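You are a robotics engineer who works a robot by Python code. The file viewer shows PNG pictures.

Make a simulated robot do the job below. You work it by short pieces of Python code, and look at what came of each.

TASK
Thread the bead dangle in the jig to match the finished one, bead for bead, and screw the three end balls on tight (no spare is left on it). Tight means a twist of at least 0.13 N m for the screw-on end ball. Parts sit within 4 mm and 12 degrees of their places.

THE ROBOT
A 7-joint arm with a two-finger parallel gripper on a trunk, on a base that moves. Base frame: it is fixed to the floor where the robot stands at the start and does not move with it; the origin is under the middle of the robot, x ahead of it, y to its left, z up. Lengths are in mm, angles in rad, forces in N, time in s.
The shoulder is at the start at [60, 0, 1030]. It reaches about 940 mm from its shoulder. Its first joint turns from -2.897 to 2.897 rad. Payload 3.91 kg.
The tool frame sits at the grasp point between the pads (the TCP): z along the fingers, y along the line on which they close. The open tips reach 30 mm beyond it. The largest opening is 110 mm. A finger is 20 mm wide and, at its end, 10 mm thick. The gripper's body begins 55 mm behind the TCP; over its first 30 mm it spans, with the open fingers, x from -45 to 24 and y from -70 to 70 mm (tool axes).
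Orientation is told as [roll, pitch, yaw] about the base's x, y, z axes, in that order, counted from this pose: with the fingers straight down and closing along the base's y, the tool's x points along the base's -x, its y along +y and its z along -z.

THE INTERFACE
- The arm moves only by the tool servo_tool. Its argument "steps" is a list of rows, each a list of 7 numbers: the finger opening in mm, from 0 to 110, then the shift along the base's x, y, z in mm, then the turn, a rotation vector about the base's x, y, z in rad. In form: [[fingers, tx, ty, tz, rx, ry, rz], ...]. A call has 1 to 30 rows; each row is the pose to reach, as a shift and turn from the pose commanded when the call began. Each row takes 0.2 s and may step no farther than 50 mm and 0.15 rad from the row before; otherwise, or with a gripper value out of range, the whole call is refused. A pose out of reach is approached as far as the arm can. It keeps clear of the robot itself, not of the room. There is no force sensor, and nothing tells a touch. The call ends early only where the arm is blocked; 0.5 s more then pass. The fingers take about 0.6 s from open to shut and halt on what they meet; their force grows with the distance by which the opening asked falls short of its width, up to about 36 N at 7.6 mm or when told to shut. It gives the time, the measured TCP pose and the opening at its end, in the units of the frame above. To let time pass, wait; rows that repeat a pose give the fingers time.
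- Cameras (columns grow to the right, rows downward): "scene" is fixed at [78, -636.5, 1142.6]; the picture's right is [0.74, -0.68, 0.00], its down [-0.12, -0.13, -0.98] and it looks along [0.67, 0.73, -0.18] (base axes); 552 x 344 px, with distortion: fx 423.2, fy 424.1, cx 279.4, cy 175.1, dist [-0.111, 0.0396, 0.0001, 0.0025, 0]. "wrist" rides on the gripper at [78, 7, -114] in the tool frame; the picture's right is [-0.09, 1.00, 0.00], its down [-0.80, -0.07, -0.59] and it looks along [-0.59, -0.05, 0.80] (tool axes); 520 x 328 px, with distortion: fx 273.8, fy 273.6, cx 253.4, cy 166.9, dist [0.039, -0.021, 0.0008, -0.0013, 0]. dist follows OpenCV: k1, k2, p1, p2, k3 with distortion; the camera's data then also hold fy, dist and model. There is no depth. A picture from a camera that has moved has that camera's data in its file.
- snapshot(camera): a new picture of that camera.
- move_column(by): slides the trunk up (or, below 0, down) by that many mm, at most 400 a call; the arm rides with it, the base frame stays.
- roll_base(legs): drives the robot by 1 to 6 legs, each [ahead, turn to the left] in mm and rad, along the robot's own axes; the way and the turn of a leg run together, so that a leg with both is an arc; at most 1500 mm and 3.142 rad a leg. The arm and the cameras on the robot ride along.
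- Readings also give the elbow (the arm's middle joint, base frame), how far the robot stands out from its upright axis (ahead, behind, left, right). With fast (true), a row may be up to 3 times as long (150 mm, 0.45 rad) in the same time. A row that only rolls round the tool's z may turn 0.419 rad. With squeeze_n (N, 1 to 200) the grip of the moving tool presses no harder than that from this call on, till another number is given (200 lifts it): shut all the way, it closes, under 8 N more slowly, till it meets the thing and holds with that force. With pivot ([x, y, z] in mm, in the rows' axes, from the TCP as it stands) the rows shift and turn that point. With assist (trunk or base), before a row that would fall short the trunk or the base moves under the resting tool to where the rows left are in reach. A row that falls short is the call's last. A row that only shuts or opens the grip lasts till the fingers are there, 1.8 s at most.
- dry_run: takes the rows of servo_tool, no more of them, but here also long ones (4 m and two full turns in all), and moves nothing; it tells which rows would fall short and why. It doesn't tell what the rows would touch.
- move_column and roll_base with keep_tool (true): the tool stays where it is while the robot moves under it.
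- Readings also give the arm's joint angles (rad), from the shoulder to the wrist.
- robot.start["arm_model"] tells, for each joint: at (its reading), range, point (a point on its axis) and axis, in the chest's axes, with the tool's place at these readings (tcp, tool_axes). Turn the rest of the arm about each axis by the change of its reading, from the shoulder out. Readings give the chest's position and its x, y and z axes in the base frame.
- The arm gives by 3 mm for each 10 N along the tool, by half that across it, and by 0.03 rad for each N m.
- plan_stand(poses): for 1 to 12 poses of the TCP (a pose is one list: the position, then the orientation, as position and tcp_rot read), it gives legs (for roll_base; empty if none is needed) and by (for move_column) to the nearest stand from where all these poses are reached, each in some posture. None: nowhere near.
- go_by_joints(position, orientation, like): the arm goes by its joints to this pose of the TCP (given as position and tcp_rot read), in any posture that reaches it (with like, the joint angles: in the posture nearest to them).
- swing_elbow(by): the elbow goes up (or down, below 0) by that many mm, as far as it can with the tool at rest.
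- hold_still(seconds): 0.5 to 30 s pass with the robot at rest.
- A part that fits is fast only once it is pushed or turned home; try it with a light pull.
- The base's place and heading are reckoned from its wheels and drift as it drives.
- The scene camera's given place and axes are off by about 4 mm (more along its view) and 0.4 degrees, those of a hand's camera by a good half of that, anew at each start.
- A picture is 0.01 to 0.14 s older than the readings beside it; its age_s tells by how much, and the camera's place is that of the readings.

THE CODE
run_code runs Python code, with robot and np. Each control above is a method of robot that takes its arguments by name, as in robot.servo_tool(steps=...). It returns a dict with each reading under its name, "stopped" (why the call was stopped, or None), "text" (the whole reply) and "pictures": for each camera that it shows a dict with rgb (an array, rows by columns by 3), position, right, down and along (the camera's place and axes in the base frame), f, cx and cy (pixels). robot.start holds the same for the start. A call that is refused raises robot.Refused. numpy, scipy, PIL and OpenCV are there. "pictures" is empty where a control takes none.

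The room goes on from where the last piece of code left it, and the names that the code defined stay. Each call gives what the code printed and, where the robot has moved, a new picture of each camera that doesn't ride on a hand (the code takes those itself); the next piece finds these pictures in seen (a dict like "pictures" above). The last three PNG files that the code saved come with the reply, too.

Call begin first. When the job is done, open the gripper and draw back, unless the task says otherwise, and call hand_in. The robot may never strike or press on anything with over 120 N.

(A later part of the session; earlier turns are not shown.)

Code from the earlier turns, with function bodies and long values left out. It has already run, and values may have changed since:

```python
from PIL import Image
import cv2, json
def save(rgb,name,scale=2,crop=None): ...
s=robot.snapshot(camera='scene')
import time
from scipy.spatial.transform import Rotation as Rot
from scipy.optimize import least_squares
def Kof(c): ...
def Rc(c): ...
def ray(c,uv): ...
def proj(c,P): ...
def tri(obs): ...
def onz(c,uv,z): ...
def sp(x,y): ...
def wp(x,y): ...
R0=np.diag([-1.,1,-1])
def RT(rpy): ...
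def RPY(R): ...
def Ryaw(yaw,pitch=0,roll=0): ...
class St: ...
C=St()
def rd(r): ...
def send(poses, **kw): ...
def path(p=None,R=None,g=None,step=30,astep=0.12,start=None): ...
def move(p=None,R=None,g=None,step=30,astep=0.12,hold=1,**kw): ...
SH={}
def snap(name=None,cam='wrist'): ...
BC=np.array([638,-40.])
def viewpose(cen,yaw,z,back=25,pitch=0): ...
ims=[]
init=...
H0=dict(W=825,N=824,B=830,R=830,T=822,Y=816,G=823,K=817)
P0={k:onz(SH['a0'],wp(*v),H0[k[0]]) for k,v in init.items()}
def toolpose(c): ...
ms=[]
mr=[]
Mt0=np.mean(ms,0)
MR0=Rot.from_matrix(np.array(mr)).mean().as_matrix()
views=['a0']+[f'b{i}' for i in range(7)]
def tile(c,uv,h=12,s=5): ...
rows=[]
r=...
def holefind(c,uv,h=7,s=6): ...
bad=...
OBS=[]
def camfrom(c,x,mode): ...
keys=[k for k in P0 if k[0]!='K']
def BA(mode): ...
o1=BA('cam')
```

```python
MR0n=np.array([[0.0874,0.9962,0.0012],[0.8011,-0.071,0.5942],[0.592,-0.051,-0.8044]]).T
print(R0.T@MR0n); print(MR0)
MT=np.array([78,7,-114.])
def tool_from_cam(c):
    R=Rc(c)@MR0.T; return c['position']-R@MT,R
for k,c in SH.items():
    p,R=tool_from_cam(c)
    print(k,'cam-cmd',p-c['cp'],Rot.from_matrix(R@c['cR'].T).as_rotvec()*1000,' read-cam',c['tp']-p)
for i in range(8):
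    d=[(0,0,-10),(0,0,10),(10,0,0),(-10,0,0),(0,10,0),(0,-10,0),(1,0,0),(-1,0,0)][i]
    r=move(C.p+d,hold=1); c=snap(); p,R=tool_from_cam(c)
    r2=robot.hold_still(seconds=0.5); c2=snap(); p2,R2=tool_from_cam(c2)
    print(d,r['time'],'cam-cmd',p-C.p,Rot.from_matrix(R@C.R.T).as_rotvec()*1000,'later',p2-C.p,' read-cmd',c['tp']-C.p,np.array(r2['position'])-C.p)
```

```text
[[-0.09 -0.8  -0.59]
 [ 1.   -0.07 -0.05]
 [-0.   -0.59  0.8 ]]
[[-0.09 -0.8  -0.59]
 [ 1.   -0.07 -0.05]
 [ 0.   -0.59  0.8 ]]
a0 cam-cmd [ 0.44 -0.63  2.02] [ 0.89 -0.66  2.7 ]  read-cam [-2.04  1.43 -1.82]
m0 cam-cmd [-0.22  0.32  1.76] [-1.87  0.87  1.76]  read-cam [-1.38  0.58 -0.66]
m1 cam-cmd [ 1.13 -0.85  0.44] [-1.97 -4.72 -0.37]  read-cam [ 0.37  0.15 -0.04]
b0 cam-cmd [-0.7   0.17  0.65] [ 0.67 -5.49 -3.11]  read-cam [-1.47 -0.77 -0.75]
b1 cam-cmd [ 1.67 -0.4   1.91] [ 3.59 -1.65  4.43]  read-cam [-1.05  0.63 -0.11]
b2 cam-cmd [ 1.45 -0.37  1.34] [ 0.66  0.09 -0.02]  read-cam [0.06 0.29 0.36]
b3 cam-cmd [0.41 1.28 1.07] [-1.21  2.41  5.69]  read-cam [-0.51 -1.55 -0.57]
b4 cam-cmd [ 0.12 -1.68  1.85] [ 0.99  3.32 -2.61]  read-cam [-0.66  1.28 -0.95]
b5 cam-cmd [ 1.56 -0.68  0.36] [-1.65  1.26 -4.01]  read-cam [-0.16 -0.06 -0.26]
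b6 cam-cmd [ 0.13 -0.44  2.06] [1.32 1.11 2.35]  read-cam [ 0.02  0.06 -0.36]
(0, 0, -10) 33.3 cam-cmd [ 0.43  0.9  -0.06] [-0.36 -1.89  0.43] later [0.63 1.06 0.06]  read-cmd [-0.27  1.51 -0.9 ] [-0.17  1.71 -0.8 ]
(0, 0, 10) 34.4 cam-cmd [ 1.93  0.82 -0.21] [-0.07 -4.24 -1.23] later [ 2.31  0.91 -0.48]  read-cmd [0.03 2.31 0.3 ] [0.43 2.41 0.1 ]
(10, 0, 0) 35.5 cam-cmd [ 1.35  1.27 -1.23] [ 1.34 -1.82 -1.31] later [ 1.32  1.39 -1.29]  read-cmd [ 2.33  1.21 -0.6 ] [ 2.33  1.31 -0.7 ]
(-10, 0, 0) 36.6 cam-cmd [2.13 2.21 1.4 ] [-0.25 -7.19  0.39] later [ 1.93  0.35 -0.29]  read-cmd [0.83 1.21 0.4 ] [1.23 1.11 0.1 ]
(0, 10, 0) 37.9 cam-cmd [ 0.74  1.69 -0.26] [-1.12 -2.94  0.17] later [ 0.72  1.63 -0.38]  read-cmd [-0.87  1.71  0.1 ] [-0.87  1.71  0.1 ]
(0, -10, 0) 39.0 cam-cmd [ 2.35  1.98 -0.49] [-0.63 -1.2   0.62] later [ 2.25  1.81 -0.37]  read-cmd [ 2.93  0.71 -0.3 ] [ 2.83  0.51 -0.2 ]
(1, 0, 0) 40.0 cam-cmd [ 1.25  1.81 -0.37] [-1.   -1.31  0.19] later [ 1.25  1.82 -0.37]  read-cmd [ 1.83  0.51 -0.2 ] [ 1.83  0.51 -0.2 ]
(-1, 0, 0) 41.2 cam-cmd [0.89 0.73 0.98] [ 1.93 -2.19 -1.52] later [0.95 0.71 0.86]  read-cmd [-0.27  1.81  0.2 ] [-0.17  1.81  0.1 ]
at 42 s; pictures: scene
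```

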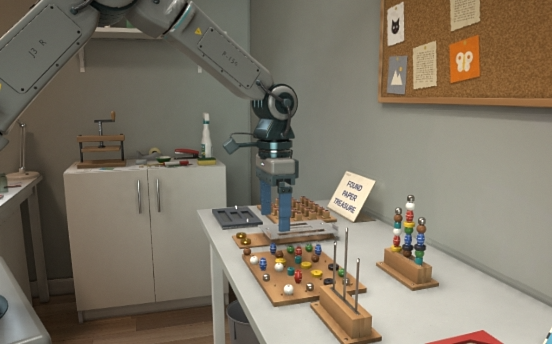

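```python
MX=o1.x[:6].copy(); PM=dict(zip(keys,o1.x[6:].reshape(-1,3)))
def mkcam(c,p,R,x=None):
    x=MX if x is None else x
    Rm=R@MR0@Rot.from_rotvec(x[3:6]).as_matrix(); d=dict(c); d['position']=p+R@(MT+x[:3]); d['right'],d['down'],d['along']=Rm.T
    return d
def detect(c,pm):
    cc=mkcam(c,*tool_from_cam(c)); ob=[]
    for k,P in pm.items():
        uv=proj(cc,P)[0]
        if not(8<uv[0]<512 and 8<uv[1]<200): continue
        f=holefind(c,uv)
        if f and np.linalg.norm(f[0]-uv)<2.5: ob.append((k,f[0]))
    return ob
def pnp(c,pm):
    ob=detect(c,pm); p0,Rr=tool_from_cam(c)
    P=np.array([pm[k] for k,_ in ob]); U=np.array([u for _,u in ob])
    def f(x):
        cc=mkcam(c,p0+x[:3],Rot.from_rotvec(x[3:]).as_matrix()@Rr)
        return np.concatenate([((proj(cc,P)-U)/0.15).ravel(),x[:3]/3,x[3:]/0.01])
    o=least_squares(f,np.zeros(6),loss='soft_l1')
    return p0+o.x[:3],Rot.from_rotvec(o.x[3:]).as_matrix()@Rr,len(ob),np.sqrt((o.fun[:-6]**2).mean())*0.15
move([615,-30,900],Ryaw(-0.42))
LOG=[]
for i,d in enumerate([(0,0,0),(0.5,0,0),(0.5,0,0),(0.5,0,0),(-0.5,0,0),(-0.5,0,0),(-0.5,0,0),(0,0.5,0),(0,0.5,0),(0,0.5,0),(0,-0.5,0),(0,-0.5,0),(0,-0.5,0),(0,0,-5),(0,0,-5),(0,0,-5),(0,0,5),(0,0,5),(0,0,5)]):
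    r=move(C.p+d,hold=2); c=snap(f'c{i}'); p,R=tool_from_cam(c); pv,Rv,n,e=pnp(c,PM)
    print(d,'vis-cmd',pv-C.p,np.round(Rot.from_matrix(Rv@C.R.T).as_rotvec()*1000,1),'| cam-vis',p-pv,np.round(Rot.from_matrix(R@Rv.T).as_rotvec()*1000,1),'| read-vis',c['tp']-pv,n,round(e,2))
```

```text
(0, 0, 0) vis-cmd [ 0.97 -2.17  1.11] [ 5.4 -4.8  0.3] | cam-vis [0.69 1.55 0.38] [-4.4  2.9 -0.8] | read-vis [-0.67  1.37 -0.51] 17 0.09
(0.5, 0, 0) vis-cmd [ 0.47 -2.17  1.12] [ 5.5 -4.7  0.3] | cam-vis [0.69 1.55 0.37] [-4.5  2.8 -0.9] | read-vis [-0.67  1.37 -0.52] 17 0.09
(0.5, 0, 0) vis-cmd [ 0.73 -2.41  2.02] [ 5.3 -3.3  0.3] | cam-vis [-0.68  0.78 -0.43] [-6.5  1.2 -1.7] | read-vis [-1.13  2.31 -1.12] 17 0.09
(0.5, 0, 0) vis-cmd [ 0.95 -1.32  1.92] [ 4.7 -3.7  0.2] | cam-vis [ 0.05  0.32 -0.65] [-4.4  1.  -2.3] | read-vis [-1.45  2.02 -0.62] 17 0.11
(-0.5, 0, 0) vis-cmd [ 1.53 -1.25  1.7 ] [ 4.6 -4.5  0.6] | cam-vis [ 0.09  0.24 -0.61] [-4.3  1.6 -2.7] | read-vis [-1.43  1.95 -0.5 ] 17 0.13
(-0.5, 0, 0) vis-cmd [ 2.01 -1.3   1.73] [ 4.9 -4.3  0.6] | cam-vis [ 0.1   0.29 -0.55] [-4.5  1.4 -2.8] | read-vis [-1.41  2.   -0.53] 17 0.11
(-0.5, 0, 0) vis-cmd [ 1.21 -1.27  1.75] [ 5.5 -4.2  0.1] | cam-vis [ 0.78  1.03 -0.27] [-5.5  1.7  0.8] | read-vis [-0.31  2.37 -1.35] 17 0.1
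(0, 0.5, 0) vis-cmd [ 1.15 -1.83  1.68] [ 5.7 -4.3  0.3] | cam-vis [ 0.8   1.   -0.32] [-5.6  2.1  0.5] | read-vis [-0.25  2.33 -1.38] 17 0.13
(0, 0.5, 0) vis-cmd [ 0.53 -1.52  1.48] [ 5.4 -4.   0.1] | cam-vis [ 0.35  0.03 -0.74] [-5.6  2.2 -2.4] | read-vis [-0.73  1.62  0.22] 17 0.1
(0, 0.5, 0) vis-cmd [ 0.54 -0.4   2.56] [ 5.5 -4.1  0.5] | cam-vis [-0.05  1.23 -0.41] [-4.3  1.3 -0.6] | read-vis [-1.24  2.7  -1.16] 17 0.09
(0, -0.5, 0) vis-cmd [ 0.7  -0.71  1.79] [ 5.8 -3.3  0.1] | cam-vis [0.35 1.14 0.1 ] [-6.6 -0.5 -1.3] | read-vis [-0.2   0.91  0.61] 17 0.11
(0, -0.5, 0) vis-cmd [ 1.06 -1.23  0.92] [-0.6 -3.8 -1.5] | cam-vis [0.2  2.53 0.82] [0.8 0.2 1.1] | read-vis [-0.76  1.43  0.88] 2 0.01
(0, -0.5, 0) vis-cmd [ 0.86 -1.    0.54] [ 6.3 -3.3  0.2] | cam-vis [0.57 0.99 0.32] [-7.   1.2 -2.2] | read-vis [ 0.14  1.   -0.64] 17 0.11
(0, 0, -5) vis-cmd [ 0.15 -1.57  1.16] [ 4.5 -2.9  0.3] | cam-vis [-0.45  1.12  0.4 ] [-4.5  0.5 -1.2] | read-vis [-1.05  0.97  0.04] 17 0.17
(0, 0, -5) vis-cmd [ 0.98 -1.1   0.44] [-1.  -1.2 -3.4] | cam-vis [0.6  1.88 0.07] [ 1.1 -0.5  1.4] | read-vis [-1.28  1.5  -0.54] 2 0.0
(0, 0, -5) vis-cmd [ 1.04 -0.95  1.49] [ 5.4 -4.2  0.3] | cam-vis [0.24 1.1  0.41] [-5.2  1.1 -1.4] | read-vis [-0.04  1.85 -0.69] 16 0.1
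(0, 0, 5) vis-cmd [ 1.76 -1.28  0.46] [ 5.7 -3.2  0.3] | cam-vis [-0.95  0.49 -0.29] [-5.7 -0.7 -0.3] | read-vis [-0.86  0.88  0.54] 16 0.09
(0, 0, 5) vis-cmd [ 1.54 -2.73  0.34] [ 5.7 -4.5  0.1] | cam-vis [ 0.16  0.37 -0.32] [-5.8  1.3 -1. ] | read-vis [-1.64  0.53 -0.24] 16 0.09
(0, 0, 5) vis-cmd [ 1.73 -2.41 -0.49] [ 3.4 -3.8 -0.2] | cam-vis [-1.16  0.44 -0.47] [-4.1  0.7 -1.1] | read-vis [-0.93  1.41 -0.41] 14 0.09
at 56 s; pictures: scene
```

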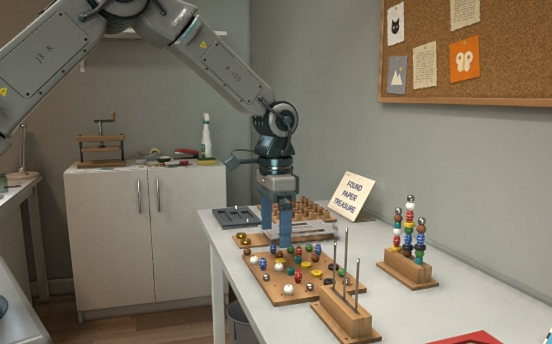

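```python
def meas(c):
    p1,R1=tool_from_cam(c); p2,R2=toolpose(c)
    return (p1+p2)/2, Rot.from_matrix([R1,R2]).mean().as_matrix()
def hmove(*a,**k):
    r=move(*a,hold=2,**k); return r
seq=[(-0.42,890,0,(600,-60)),(-0.42,890,0,(670,-90)),(0.3,890,0,(690,-30)),(1.15,890,0,(650,-10)),(1.15,890,0,(630,-90)),(1.9,900,0,(640,-50)),(2.6,900,0,(640,-40)),(1.3,960,0,(640,-40)),(0.2,960,-0.3,(640,-40)),(-0.42,900,-0.3,(630,-40)),(-0.42,900,0.25,(660,-50)),(-1.2,890,0,(630,-10)),(-2.0,890,0,(650,-10)),(-2.0,890,0,(620,-80)),(-2.8,900,0,(620,-50)),(-3.4,900,0,(630,-50)),(-2.0,970,0,(640,-40)),(-0.9,970,0,(640,-40))]
for i,(yaw,z,pt,cen) in enumerate(seq):
    p,R=viewpose(np.array(cen),yaw,z,15,pt)
    r=hmove(p,R); c=snap(f'd{i}')
print(rd(r))
def detect2(c,pm,tol=3.5):
    cc=mkcam(c,*meas(c)); ob=[]
    for k,P in pm.items():
        uv=proj(cc,P)[0]
        if not(10<uv[0]<510 and 10<uv[1]<195): continue
        f=holefind(c,uv,h=8)
        if f and np.linalg.norm(f[0]-uv)<tol: ob.append((k,f[0]))
    return ob
views=['a0']+[f'b{i}' for i in range(7)]+[f'd{i}' for i in range(len(seq))]+['c0','c3','c9','c15']
OB={v:detect2(SH[v],PM) for v in views}
print({v:len(o) for v,o in OB.items()})
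def fullBA(views,OB,PM,x0):
    ks=list(PM); nv=len(views); ki={k:i for i,k in enumerate(ks)}
    ms=[meas(SH[v]) for v in views]
    idx=[[ki[k] for k,_ in OB[v]] for v in views]; U=[np.array([u for _,u in OB[v]]) for v in views]
    def f(x):
        P=x[6+6*nv:].reshape(-1,3); out=[]
        for i,v in enumerate(views):
            d=x[6+6*i:12+6*i]
            cc=mkcam(SH[v],ms[i][0]+d[:3],Rot.from_rotvec(d[3:]/1000).as_matrix()@ms[i][1],np.r_[x[:3],x[3:6]/1000])
            if len(idx[i]): 
                e=((proj(cc,P[idx[i]])-U[i])/0.15).ravel(); out.append(np.sign(e)*np.sqrt(2*(np.sqrt(1+e*e)-1)))
        pri=(x[6:6+6*nv].reshape(-1,6)/np.array([.4,.4,.4,1,1,1])).ravel()
        return np.concatenate(out+[pri,x[:3]/2.5,x[3:6]/4])
    xx=np.concatenate([x0[:3],x0[3:]*1000,np.zeros(6*nv)]+[PM[k] for k in ks])
    o=least_squares(f,xx,max_nfev=30)
    cov=np.linalg.inv(o.jac.T@o.jac); print('mount',o.x[:6],'sd',np.sqrt(np.diag(cov))[:6])
    D=o.x[6:6+6*nv].reshape(-1,6); print('pose noise',D.std(0),'res',o.fun[:-6*nv-6].std()*.15)
    return np.r_[o.x[:3],o.x[3:6]/1000],dict(zip(ks,o.x[6+6*nv:].reshape(-1,3))),D
t=time.time()
MX,PM,D=fullBA(views,OB,PM,MX); print(time.time()-t)
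for k in PM: print(k,PM[k])
for v,d in zip(views,D):
    c=SH[v];p,R=meas(c); pt=p+d[:3]; print(v,d,'true-cmd',pt-c['cp'],'cam-true',tool_from_cam(c)[0]-pt,'read-true',c['tp']-pt)
```

```text
t=89.8 p=[632.2 -27.4 970.7] rot=[-0.001, 0.002, -0.901] g=110.2 stop=None
{'a0': 19, 'b0': 19, 'b1': 17, 'b2': 16, 'b3': 16, 'b4': 15, 'b5': 17, 'b6': 17, 'd0': 13, 'd1': 11, 'd2': 13, 'd3': 14, 'd4': 11, 'd5': 15, 'd6': 17, 'd7': 15, 'd8': 13, 'd9': 17, 'd10': 16, 'd11': 12, 'd12': 13, 'd13': 12, 'd14': 14, 'd15': 12, 'd16': 18, 'd17': 17, 'c0': 17, 'c3': 17, 'c9': 17, 'c15': 15}
mount [ 0.75 -0.86  0.47 -3.39  0.12 -0.69] sd [0.22 0.22 0.84 0.44 1.21 1.57]
pose noise [0.29 0.44 0.36 0.33 0.28 0.55] res 0.08004438761472452
27.142103910446167
W1 [ 547.78 -143.47  824.07]
W2 [602.76 -57.67 824.01]
W3 [589.23   2.89 824.  ]
N1 [610.13  53.3  824.13]
N2 [649.02  -7.76 823.99]
N3 [690.88 -72.6  824.  ]
B1 [582.53 -32.91 833.06]
B2 [655.5   19.79 833.04]
B3 [721.55 -52.7  833.03]
R1 [ 591.62 -122.48  833.07]
R2 [680.5  -34.21 833.02]
T1 [607.54 -86.99 821.89]
T2 [661.42 -52.55 821.92]
Y1 [629.87 -32.29 816.93]
Y2 [ 640.45 -123.59  817.03]
Y3 [656.03 -80.49 816.95]
G1 [688.12  -1.72 823.96]
G2 [725.44 -21.68 823.97]
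G3 [ 673.64 -159.48  823.97]
a0 [ 0.08 -0.27  0.13 -0.69 -0.17  0.06] true-cmd [-0.5  -0.19  1.24] cam-true [ 0.94 -0.44  0.78] read-true [-1.1   0.99 -1.04]
b0 [ 0.04  0.58 -0.1   0.2   0.28  0.43] true-cmd [-1.4   0.37  0.17] cam-true [ 0.69 -0.19  0.48] read-true [-0.78 -0.96 -0.27]
b1 [-0.16 -0.12 -0.03 -0.28  0.35 -0.12] true-cmd [ 1.   -0.2   1.82] cam-true [ 0.68 -0.2   0.09] read-true [-0.37  0.43 -0.02]
b2 [-0.33  0.41 -0.46 -0.11  0.3  -0.13] true-cmd [1.16 0.19 1.07] cam-true [ 0.3  -0.56  0.28] read-true [ 0.36 -0.27  0.63]
b3 [-0.14  0.37 -0.07  0.32  0.26 -0.47] true-cmd [0.01 0.88 0.71] cam-true [0.39 0.4  0.36] read-true [-0.12 -1.15 -0.21]
b4 [ 0.18  0.27  0.02 -0.12 -0.35  0.37] true-cmd [-0.03 -0.77  1.4 ] cam-true [ 0.15 -0.91  0.46] read-true [-0.51  0.37 -0.5 ]
b5 [ 0.32  0.32 -0.31 -0.08 -0.29  0.75] true-cmd [ 1.8  -0.39 -0.08] cam-true [-0.24 -0.29  0.44] read-true [-0.4  -0.35  0.18]
b6 [ 0.27  0.2  -0.48  0.24 -0.15 -0.67] true-cmd [ 0.4  -0.2   1.39] cam-true [-0.28 -0.24  0.66] read-true [-0.26 -0.17  0.31]
d0 [ 0.13  0.01 -0.67  0.28 -0.04  0.01] true-cmd [ 1.42 -0.07 -0.55] cam-true [1.07 0.03 0.79] read-true [-1.32 -0.05  0.55]
d1 [ 0.38 -0.54  0.49  0.14 -0.28 -1.28] true-cmd [ 2.17 -0.88 -1.34] cam-true [ 0.72  0.72 -0.41] read-true [-1.48  0.36 -0.56]
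d2 [ 0.16  0.11 -0.38 -0.22 -0.11 -0.47] true-cmd [ 1.93 -0.42  1.08] cam-true [-0.23 -0.18  0.04] read-true [-0.1  -0.04  0.72]
d3 [ 0.21 -0.33  0.19 -0.08  0.04  0.1 ] true-cmd [ 2.75 -0.31  0.46] cam-true [0.3  0.36 0.39] read-true [-0.73  0.3  -0.76]
d4 [-0.13 -0.29  0.51  0.07 -0.26  0.53] true-cmd [ 0.2  -1.19 -0.36] cam-true [ 0.64  0.81 -0.28] read-true [-0.37 -0.22 -0.74]
d5 [-0.66 -0.24  0.55  0.55  0.36  0.52] true-cmd [-0.06 -0.66  0.21] cam-true [ 1.31 -0.17 -0.79] read-true [ 0.02  0.66 -0.31]
d6 [-0.19 -0.52  0.01 -0.06  0.05  0.11] true-cmd [-0.05  0.68  1.65] cam-true [0.19 0.6  0.23] read-true [ 0.2   0.45 -0.25]
d7 [ 0.34  0.31 -0.31  0.27 -0.39 -0.34] true-cmd [-0.02  0.31  1.29] cam-true [-0.52 -0.47  0.01] read-true [-0.16 -0.16  0.61]
d8 [ 0.03  0.92 -0.36  0.84 -0.06  0.2 ] true-cmd [ 0.87 -1.19  0.92] cam-true [ 0.41 -0.71 -0.16] read-true [-0.47 -1.13  0.88]
d9 [-0.39 -0.09 -0.09 -0.02  0.77  0.8 ] true-cmd [1.1  1.24 0.36] cam-true [1.19 0.23 0.44] read-true [-0.4  -0.06 -0.26]
d10 [-0.11  0.09  0.68 -0.1  -0.12  0.89] true-cmd [ 1.2  -0.4   0.13] cam-true [ 0.43  0.13 -0.83] read-true [-0.21 -0.31 -0.53]
d11 [-0.19  0.01 -0.11  0.4   0.06 -0.76] true-cmd [ 1.02 -0.36 -0.21] cam-true [ 0.47 -0.5   0.21] read-true [-0.09  0.48  0.01]
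d12 [ 0.31 -0.36  0.22  0.06 -0.04  0.14] true-cmd [-0.11 -0.52  0.33] cam-true [-1.18  0.93 -0.11] read-true [ 0.57 -0.22 -0.33]
d13 [-0.35 -0.   -0.44  0.07  0.21  0.41] true-cmd [ 2.22 -1.46  2.23] cam-true [0.97 0.08 0.02] read-true [-0.26 -0.08  0.87]
d14 [-0.15  1.09  0.17  0.57  0.16  0.12] true-cmd [ 0.18 -0.36  0.92] cam-true [ 0.31 -1.42  0.38] read-true [-0.01 -0.77 -0.72]
d15 [-0.06 -0.59  0.24 -0.34 -0.    0.64] true-cmd [0.48 0.09 0.6 ] cam-true [ 0.2   0.63 -0.67] read-true [-0.08  0.55  0.2 ]
d16 [ 0.38  0.54 -0.31  0.18 -0.75  0.44] true-cmd [ 0.18 -0.67  0.11] cam-true [ 0.56 -0.81  0.34] read-true [-1.32 -0.27  0.29]
d17 [-0.5  -0.48  0.63 -0.68  0.04  0.57] true-cmd [ 1.76 -0.01  1.51] cam-true [ 1.23  0.09 -0.44] read-true [-0.24  0.86 -0.81]
c0 [-0.14 -0.29 -0.2   0.11 -0.09 -0.87] true-cmd [ 0.84 -1.    0.85] cam-true [0.82 0.38 0.64] read-true [-0.54  0.2  -0.25]
c3 [ 0.48 -0.02  0.29 -0.26  0.08 -0.18] true-cmd [ 0.73 -0.17  1.57] cam-true [ 0.27 -0.83 -0.3 ] read-true [-1.23  0.87 -0.27]
c9 [ 0.46 -0.78  0.4  -0.26 -0.01 -0.84] true-cmd [0.35 0.78 2.18] cam-true [ 0.14  0.04 -0.02] read-true [-1.05  1.52 -0.78]
c15 [-0.25 -0.33 -0.16  0.04  0.13 -0.65] true-cmd [0.89 0.2  1.2 ] cam-true [ 0.39 -0.05  0.71] read-true [ 0.11  0.7  -0.4 ]
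at 90 s; pictures: scene
```

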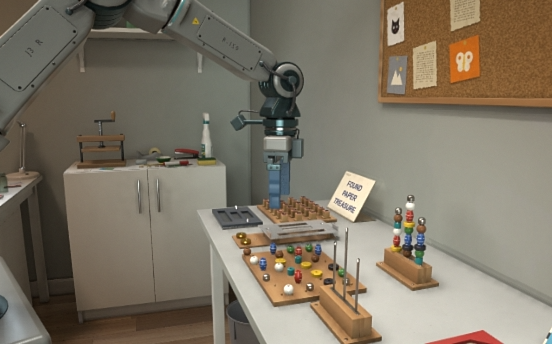

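```python
JC=np.array([556,-262.])
move([620,-60,1010],Ryaw(-0.42))
ims=[]
for i,(yaw,z,back) in enumerate([(-0.42,1005,20),(0.35,1005,20),(1.15,1005,20),(-1.2,1005,20),(-2.0,1005,20),(-2.8,1005,20)]):
    p,R=viewpose(JC,yaw,z,back)
    r=hmove(p,R); c=snap(f'j{i}'); print(i,rd(r), r['joint angles'])
    ims.append(c['rgb'])
hmove(*viewpose(JC,-0.42,1005,20))
save(np.vstack([np.hstack(ims[0:2]),np.hstack(ims[2:4]),np.hstack(ims[4:6])]),'w.png',1.4)
save(ims[0],'w2.png',4,(110,0,410,220))
```

```text
0 t=93.2 p=[ 539.1 -253.6 1006.3] rot=[0.003, 0.0, -0.422] g=110.2 stop=None [0.227, 0.525, -0.37, 1.564, 0.208, 1.091, -0.223]
1 t=95.0 p=[ 538.3 -269.1 1006.9] rot=[0.001, -0.002, 0.351] g=110.2 stop=None [0.353, 0.529, -0.229, 1.534, 0.129, 1.094, -0.962]
2 t=96.9 p=[ 548.8 -282.4 1005.5] rot=[0.006, 0.002, 1.152] g=110.2 stop=None [0.489, 0.56, -0.049, 1.47, 0.026, 1.115, -1.691]
3 t=101.4 p=[ 549.7 -243.1 1006.1] rot=[-0.003, -0.003, -1.2] g=110.2 stop=None [0.07, 0.572, -0.565, 1.548, 0.326, 1.117, 0.49]
4 t=103.3 p=[ 564.7 -245.  1006.7] rot=[-0.005, -0.001, -2.001] g=110.2 stop=None [-0.021, 0.656, -0.726, 1.48, 0.45, 1.183, 1.227]
5 t=105.2 p=[ 576.5 -255.7 1006.3] rot=[0.0, -0.004, -2.802] g=110.2 stop=None [-0.082, 0.756, -0.902, 1.419, 0.599, 1.255, 1.93]
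at 110 s; pictures: scene, w.png, w2.png
```

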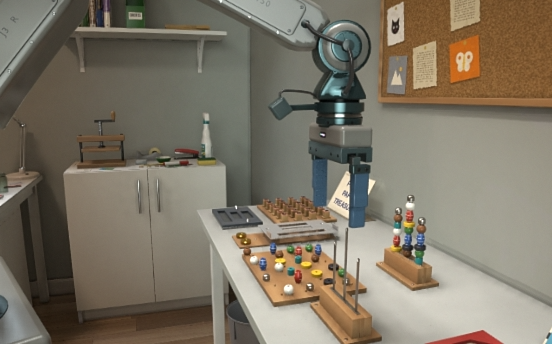

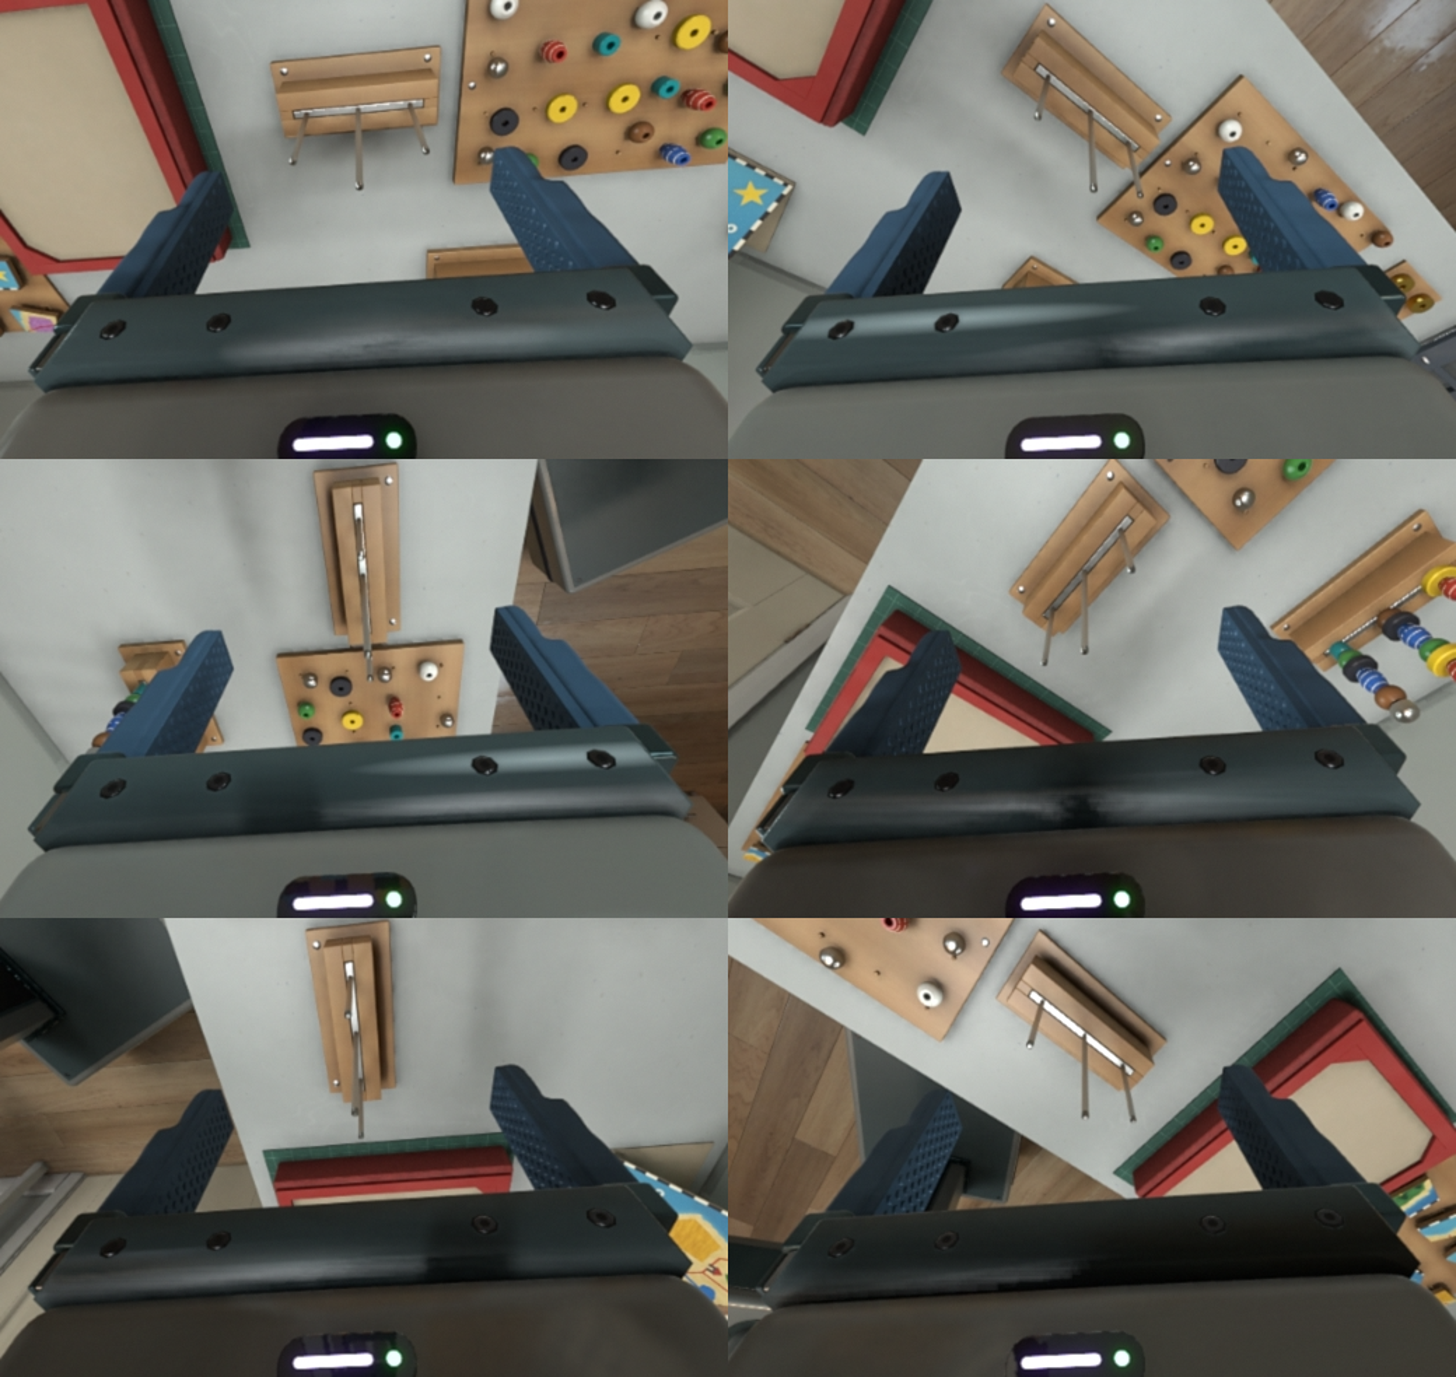

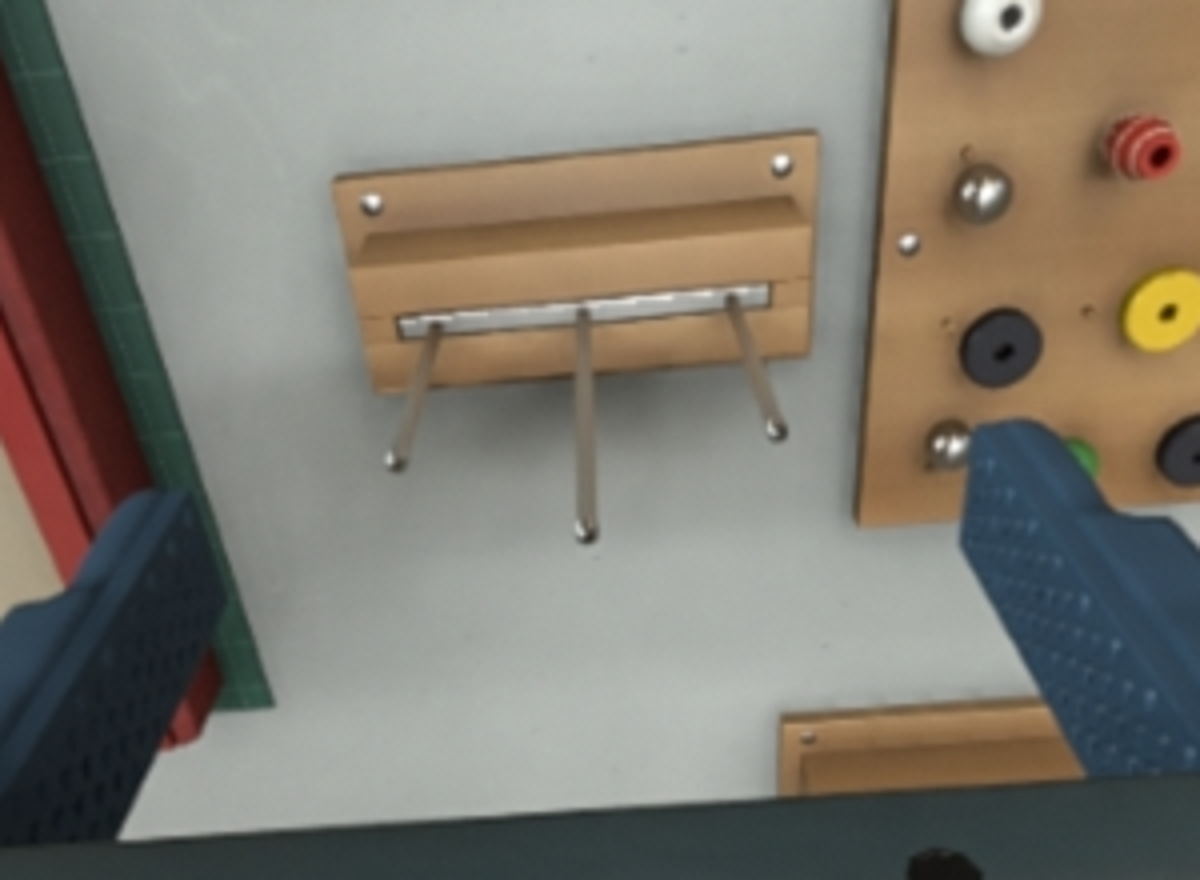

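```python
def CC(v):
    c=SH[v] if isinstance(v,str) else v
    return mkcam(c,*meas(c))
def mp(x,y,i): return ((x-728*(i%2)+.5)/1.4-.5,(y-459.2*(i//2)+.5)/1.4-.5)
tips=dict(L={0:(426,150),1:(1139,193),3:(1131,569),5:(1030,1044)},M={0:(359,186),1:(1093,187),3:(1085,650),5:(1085,1114)},R={0:(292,161),1:(1038,116),3:(1044,662),5:(1133,1117)})
bases=dict(L={0:(410,105),1:(1130,145),3:(1122,530),5:(1039,1001)},M={0:(358,110),1:(1089,111),3:(1086,571),5:(1084,1037)},R={0:(306,114),1:(1047,76),3:(1052,609),5:(1124,1067)})
TIP={};BASE={}
for k in 'LMR':
    TIP[k],e=tri([(CC(f'j{i}'),mp(*u,i)) for i,u in tips[k].items()]); print(k,TIP[k],e)
    BASE[k],e=tri([(CC(f'j{i}'),mp(*u,i)) for i,u in bases[k].items()]); print(k,BASE[k],e)
print(np.arctan2(*(TIP['L']-TIP['R'])[[1,0]])-np.pi/2)
# side view; the open fingers stay 45 mm short of the rods
yaw=-0.42; f=np.array([np.cos(yaw),np.sin(yaw),0])
hmove(np.r_[JC,1005]-f*55,Ryaw(yaw,-0.7))
r=hmove(np.r_[JC,950]-f*55,Ryaw(yaw,-0.7)); c=snap('j6'); print(rd(r))
save(c['rgb'][::-1,::-1],'w.png',2.5)
save(c['rgb'][::-1,::-1],'w2.png',7,(180,130,360,290))
```

```text
L [ 569.63 -226.06  917.11] [0.58, 0.08, 0.24, 0.43]
L [ 570.17 -224.64  841.63] [1.6, 1.27, 0.59, 0.66]
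M [ 554.34 -260.89  951.46] [0.2, 0.37, 0.25, 0.24]
M [ 554.2  -260.52  839.81] [0.26, 0.39, 1.19, 1.0]
R [ 538.66 -295.74  916.46] [0.55, 0.93, 0.57, 0.67]
R [ 538.15 -296.06  839.61] [0.72, 0.47, 0.3, 1.33]
-0.4182318286046236
t=112.9 p=[ 507.8 -241.3  953.1] rot=[0.005, -0.702, -0.422] g=110.2 stop=None
at 113 s; pictures: scene, w.png, w2.png
```

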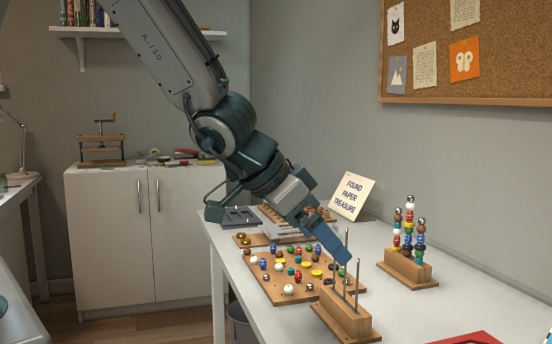

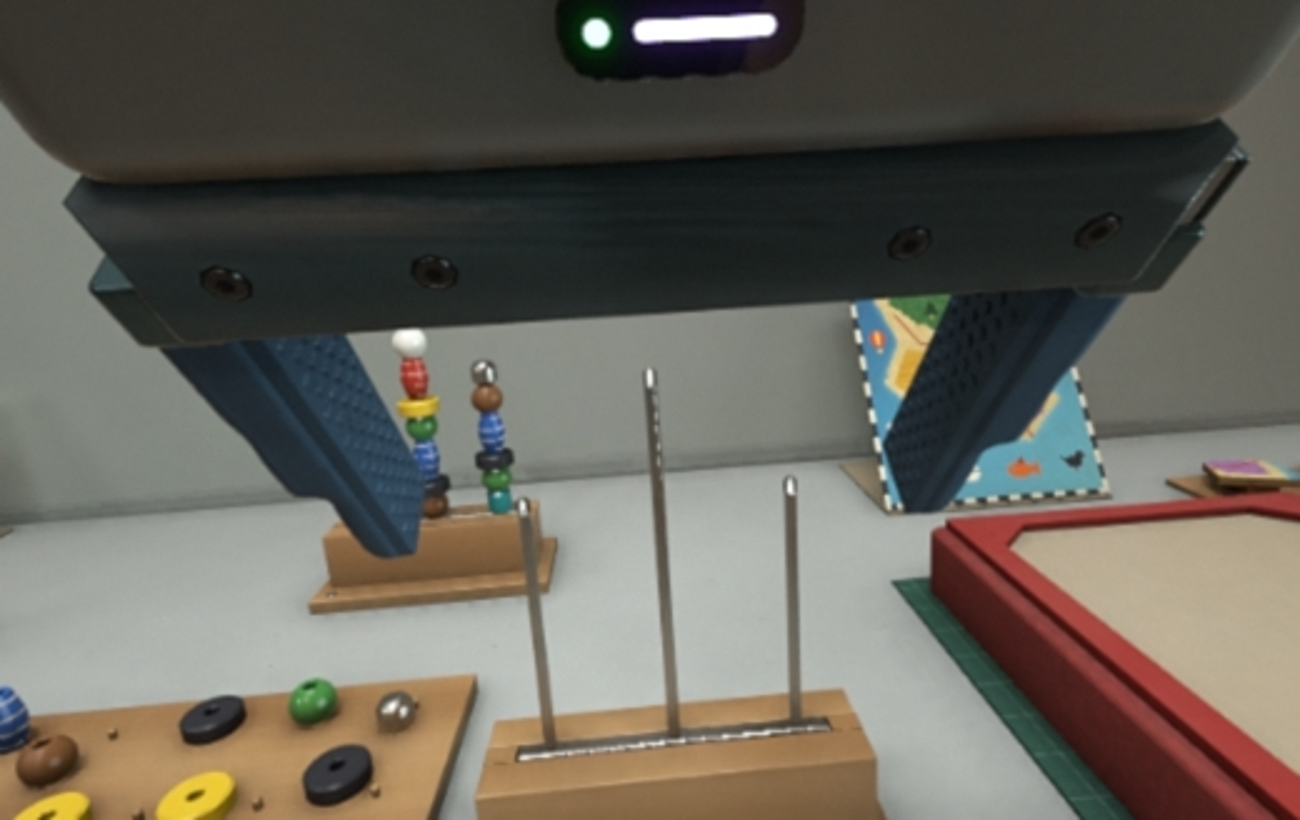

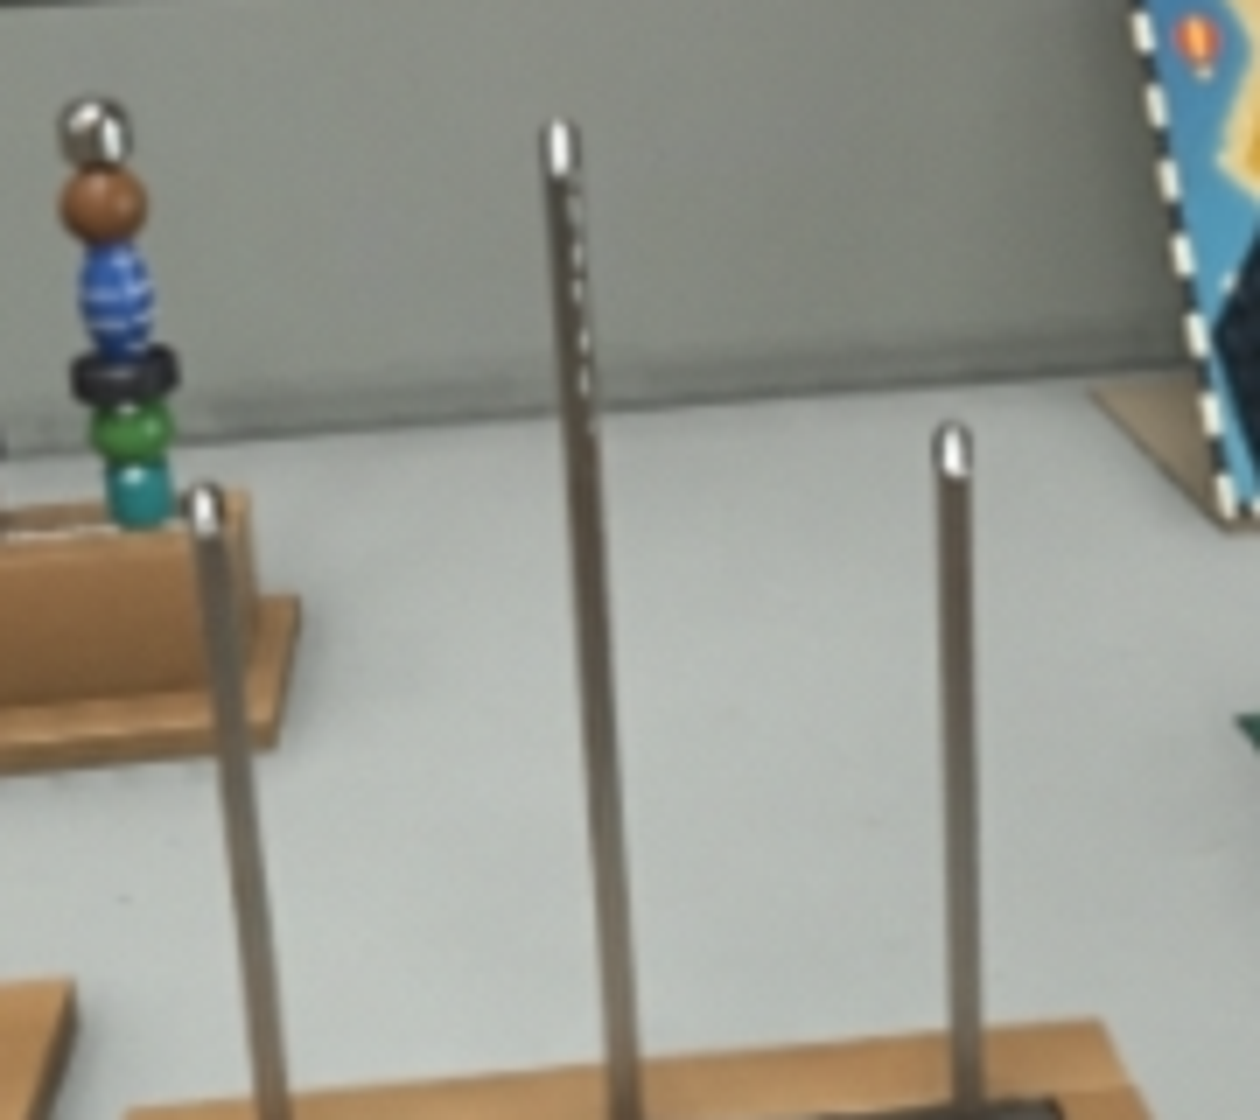

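```python
hmove(np.r_[JC,1010]-f*55,Ryaw(yaw,-0.7)); hmove(np.r_[JC,1010]-f*20,Ryaw(yaw))
def z0(x,y): return (110+(x+.5)/4-.5,(y+.5)/4-.5)
def fl(x,y): return (519-((x+.5)/2.5-.5),327-((y+.5)/2.5-.5))
JY=-0.418; JO=np.array([554.3,-260.9,0]); JR=Rot.from_euler('z',JY).as_matrix()
def toJ(P): return (np.array(P)-JO)@JR
def frJ(Q): return np.array(Q)@JR.T+JO
for n,a,b in [('farL',(808,355),(495,721)),('farR',(376,393),(845,690)),('nearR',(355,268),(877,757)),('nearL',(812,222),(477,797)),('boardfar',(860,524),(475,677))]:
    P,e=tri([(CC('j0'),z0(*a)),(CC('j6'),fl(*b))]); print(n,toJ(P),e)
for n,ob in [('plNR',{0:(271,63),1:(1047,4),3:(1009,591),5:(1112,1096)}),('plNL',{0:(439,46),1:(1172,116),2:(401,631),3:(1111,461),5:(996,997)}),('plFL',{3:(1169,516),5:(1041,930),4:(391,922)}),('plFR',{5:(1166,1042),4:(396,1087),2:(314,473)})]:
    P,e=tri([(CC(f'j{i}'),mp(*u,i)) for i,u in ob.items() if not(n=='plNR' and i==5)]); print(n,toJ(P),e)
for n,a,b in [('bNR',(318,20),(68,98)),('bNL',(904,13),(990,9)),('bFL',(835,381),(923,552))]:
    P,e=tri([(CC('a0'),wp(*a)),(CC('b0'),(30+(b[0]+.5)/3-.5,(b[1]+.5)/3-.5))]); print(n,toJ(P),e)
r=move(g=18,hold=3); c=snap('f18'); print(rd(r))
def toolcam(c): return mkcam(c,np.zeros(3),np.eye(3))
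def overlay(c,cam,polys,crop=None,s=4,col=(255,0,255),pts=None):
    x0,y0,x1,y1=crop if crop else (0,0,c['rgb'].shape[1],c['rgb'].shape[0])
    im=np.array(Image.fromarray(c['rgb'].astype(np.uint8)).crop((x0,y0,x1,y1)).resize((int((x1-x0)*s),int((y1-y0)*s)),Image.BICUBIC))
    for pl in polys:
        uv=(proj(cam,pl)-[x0,y0]+.5)*s-.5
        cv2.polylines(im,[np.round(uv*16).astype(np.int32)],False,col,1,cv2.LINE_AA,4)
    if pts is not None:
        for u in pts:
            u=(np.array(u)-[x0,y0]+.5)*s-.5; cv2.circle(im,(int(round(u[0])),int(round(u[1]))),1,(0,255,255),-1)
    return im
def fingers(g): return [np.array([[10,sg*g/2,-40],[10,sg*g/2,30],[-10,sg*g/2,30],[-10,sg*g/2,-40]]) for sg in (1,-1)]+[np.array([[10,sg*g/2,30],[10,sg*(g/2+10),30],[10,sg*(g/2+10),10]]) for sg in (1,-1)]
save(overlay(c,toolcam(c),fingers(c['g']),(170,90,350,230),7),'w.png',1)
save(c['rgb'],'w2.png',2.5)
```

```text
farL [ 16.06  57.68 838.53] [0.7, 0.7]
farR [ 16.07 -58.54 837.37] [1.09, 1.09]
nearR [-17.78 -56.49 840.41] [1.17, 1.17]
nearL [-18.08  56.73 840.96] [0.94, 0.94]
boardfar [ 85.92  81.77 808.5 ] [0.82, 0.82]
plNR [-30.73 -63.07 805.57] [0.3, 0.11, 0.2]
plNL [-30.04  64.15 805.96] [0.76, 1.44, 1.56, 2.17, 1.8]
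plFL [ 30.2   63.17 802.14] [1.41, 0.17, 1.24]
plFR [ 28.82 -64.56 807.67] [0.41, 0.43, 0.59]
bNR [-88.57  88.72 816.63] [0.33, 0.33]
bNL [-91.   305.72 844.6 ] [0.15, 0.15]
bFL [ 83.19 315.72 815.39] [0.66, 0.66]
t=117.5 p=[ 536.8 -252.9 1011.2] rot=[0.001, 0.001, -0.417] g=18.0 stop=None
at 118 s; pictures: scene, w.png, w2.png
```

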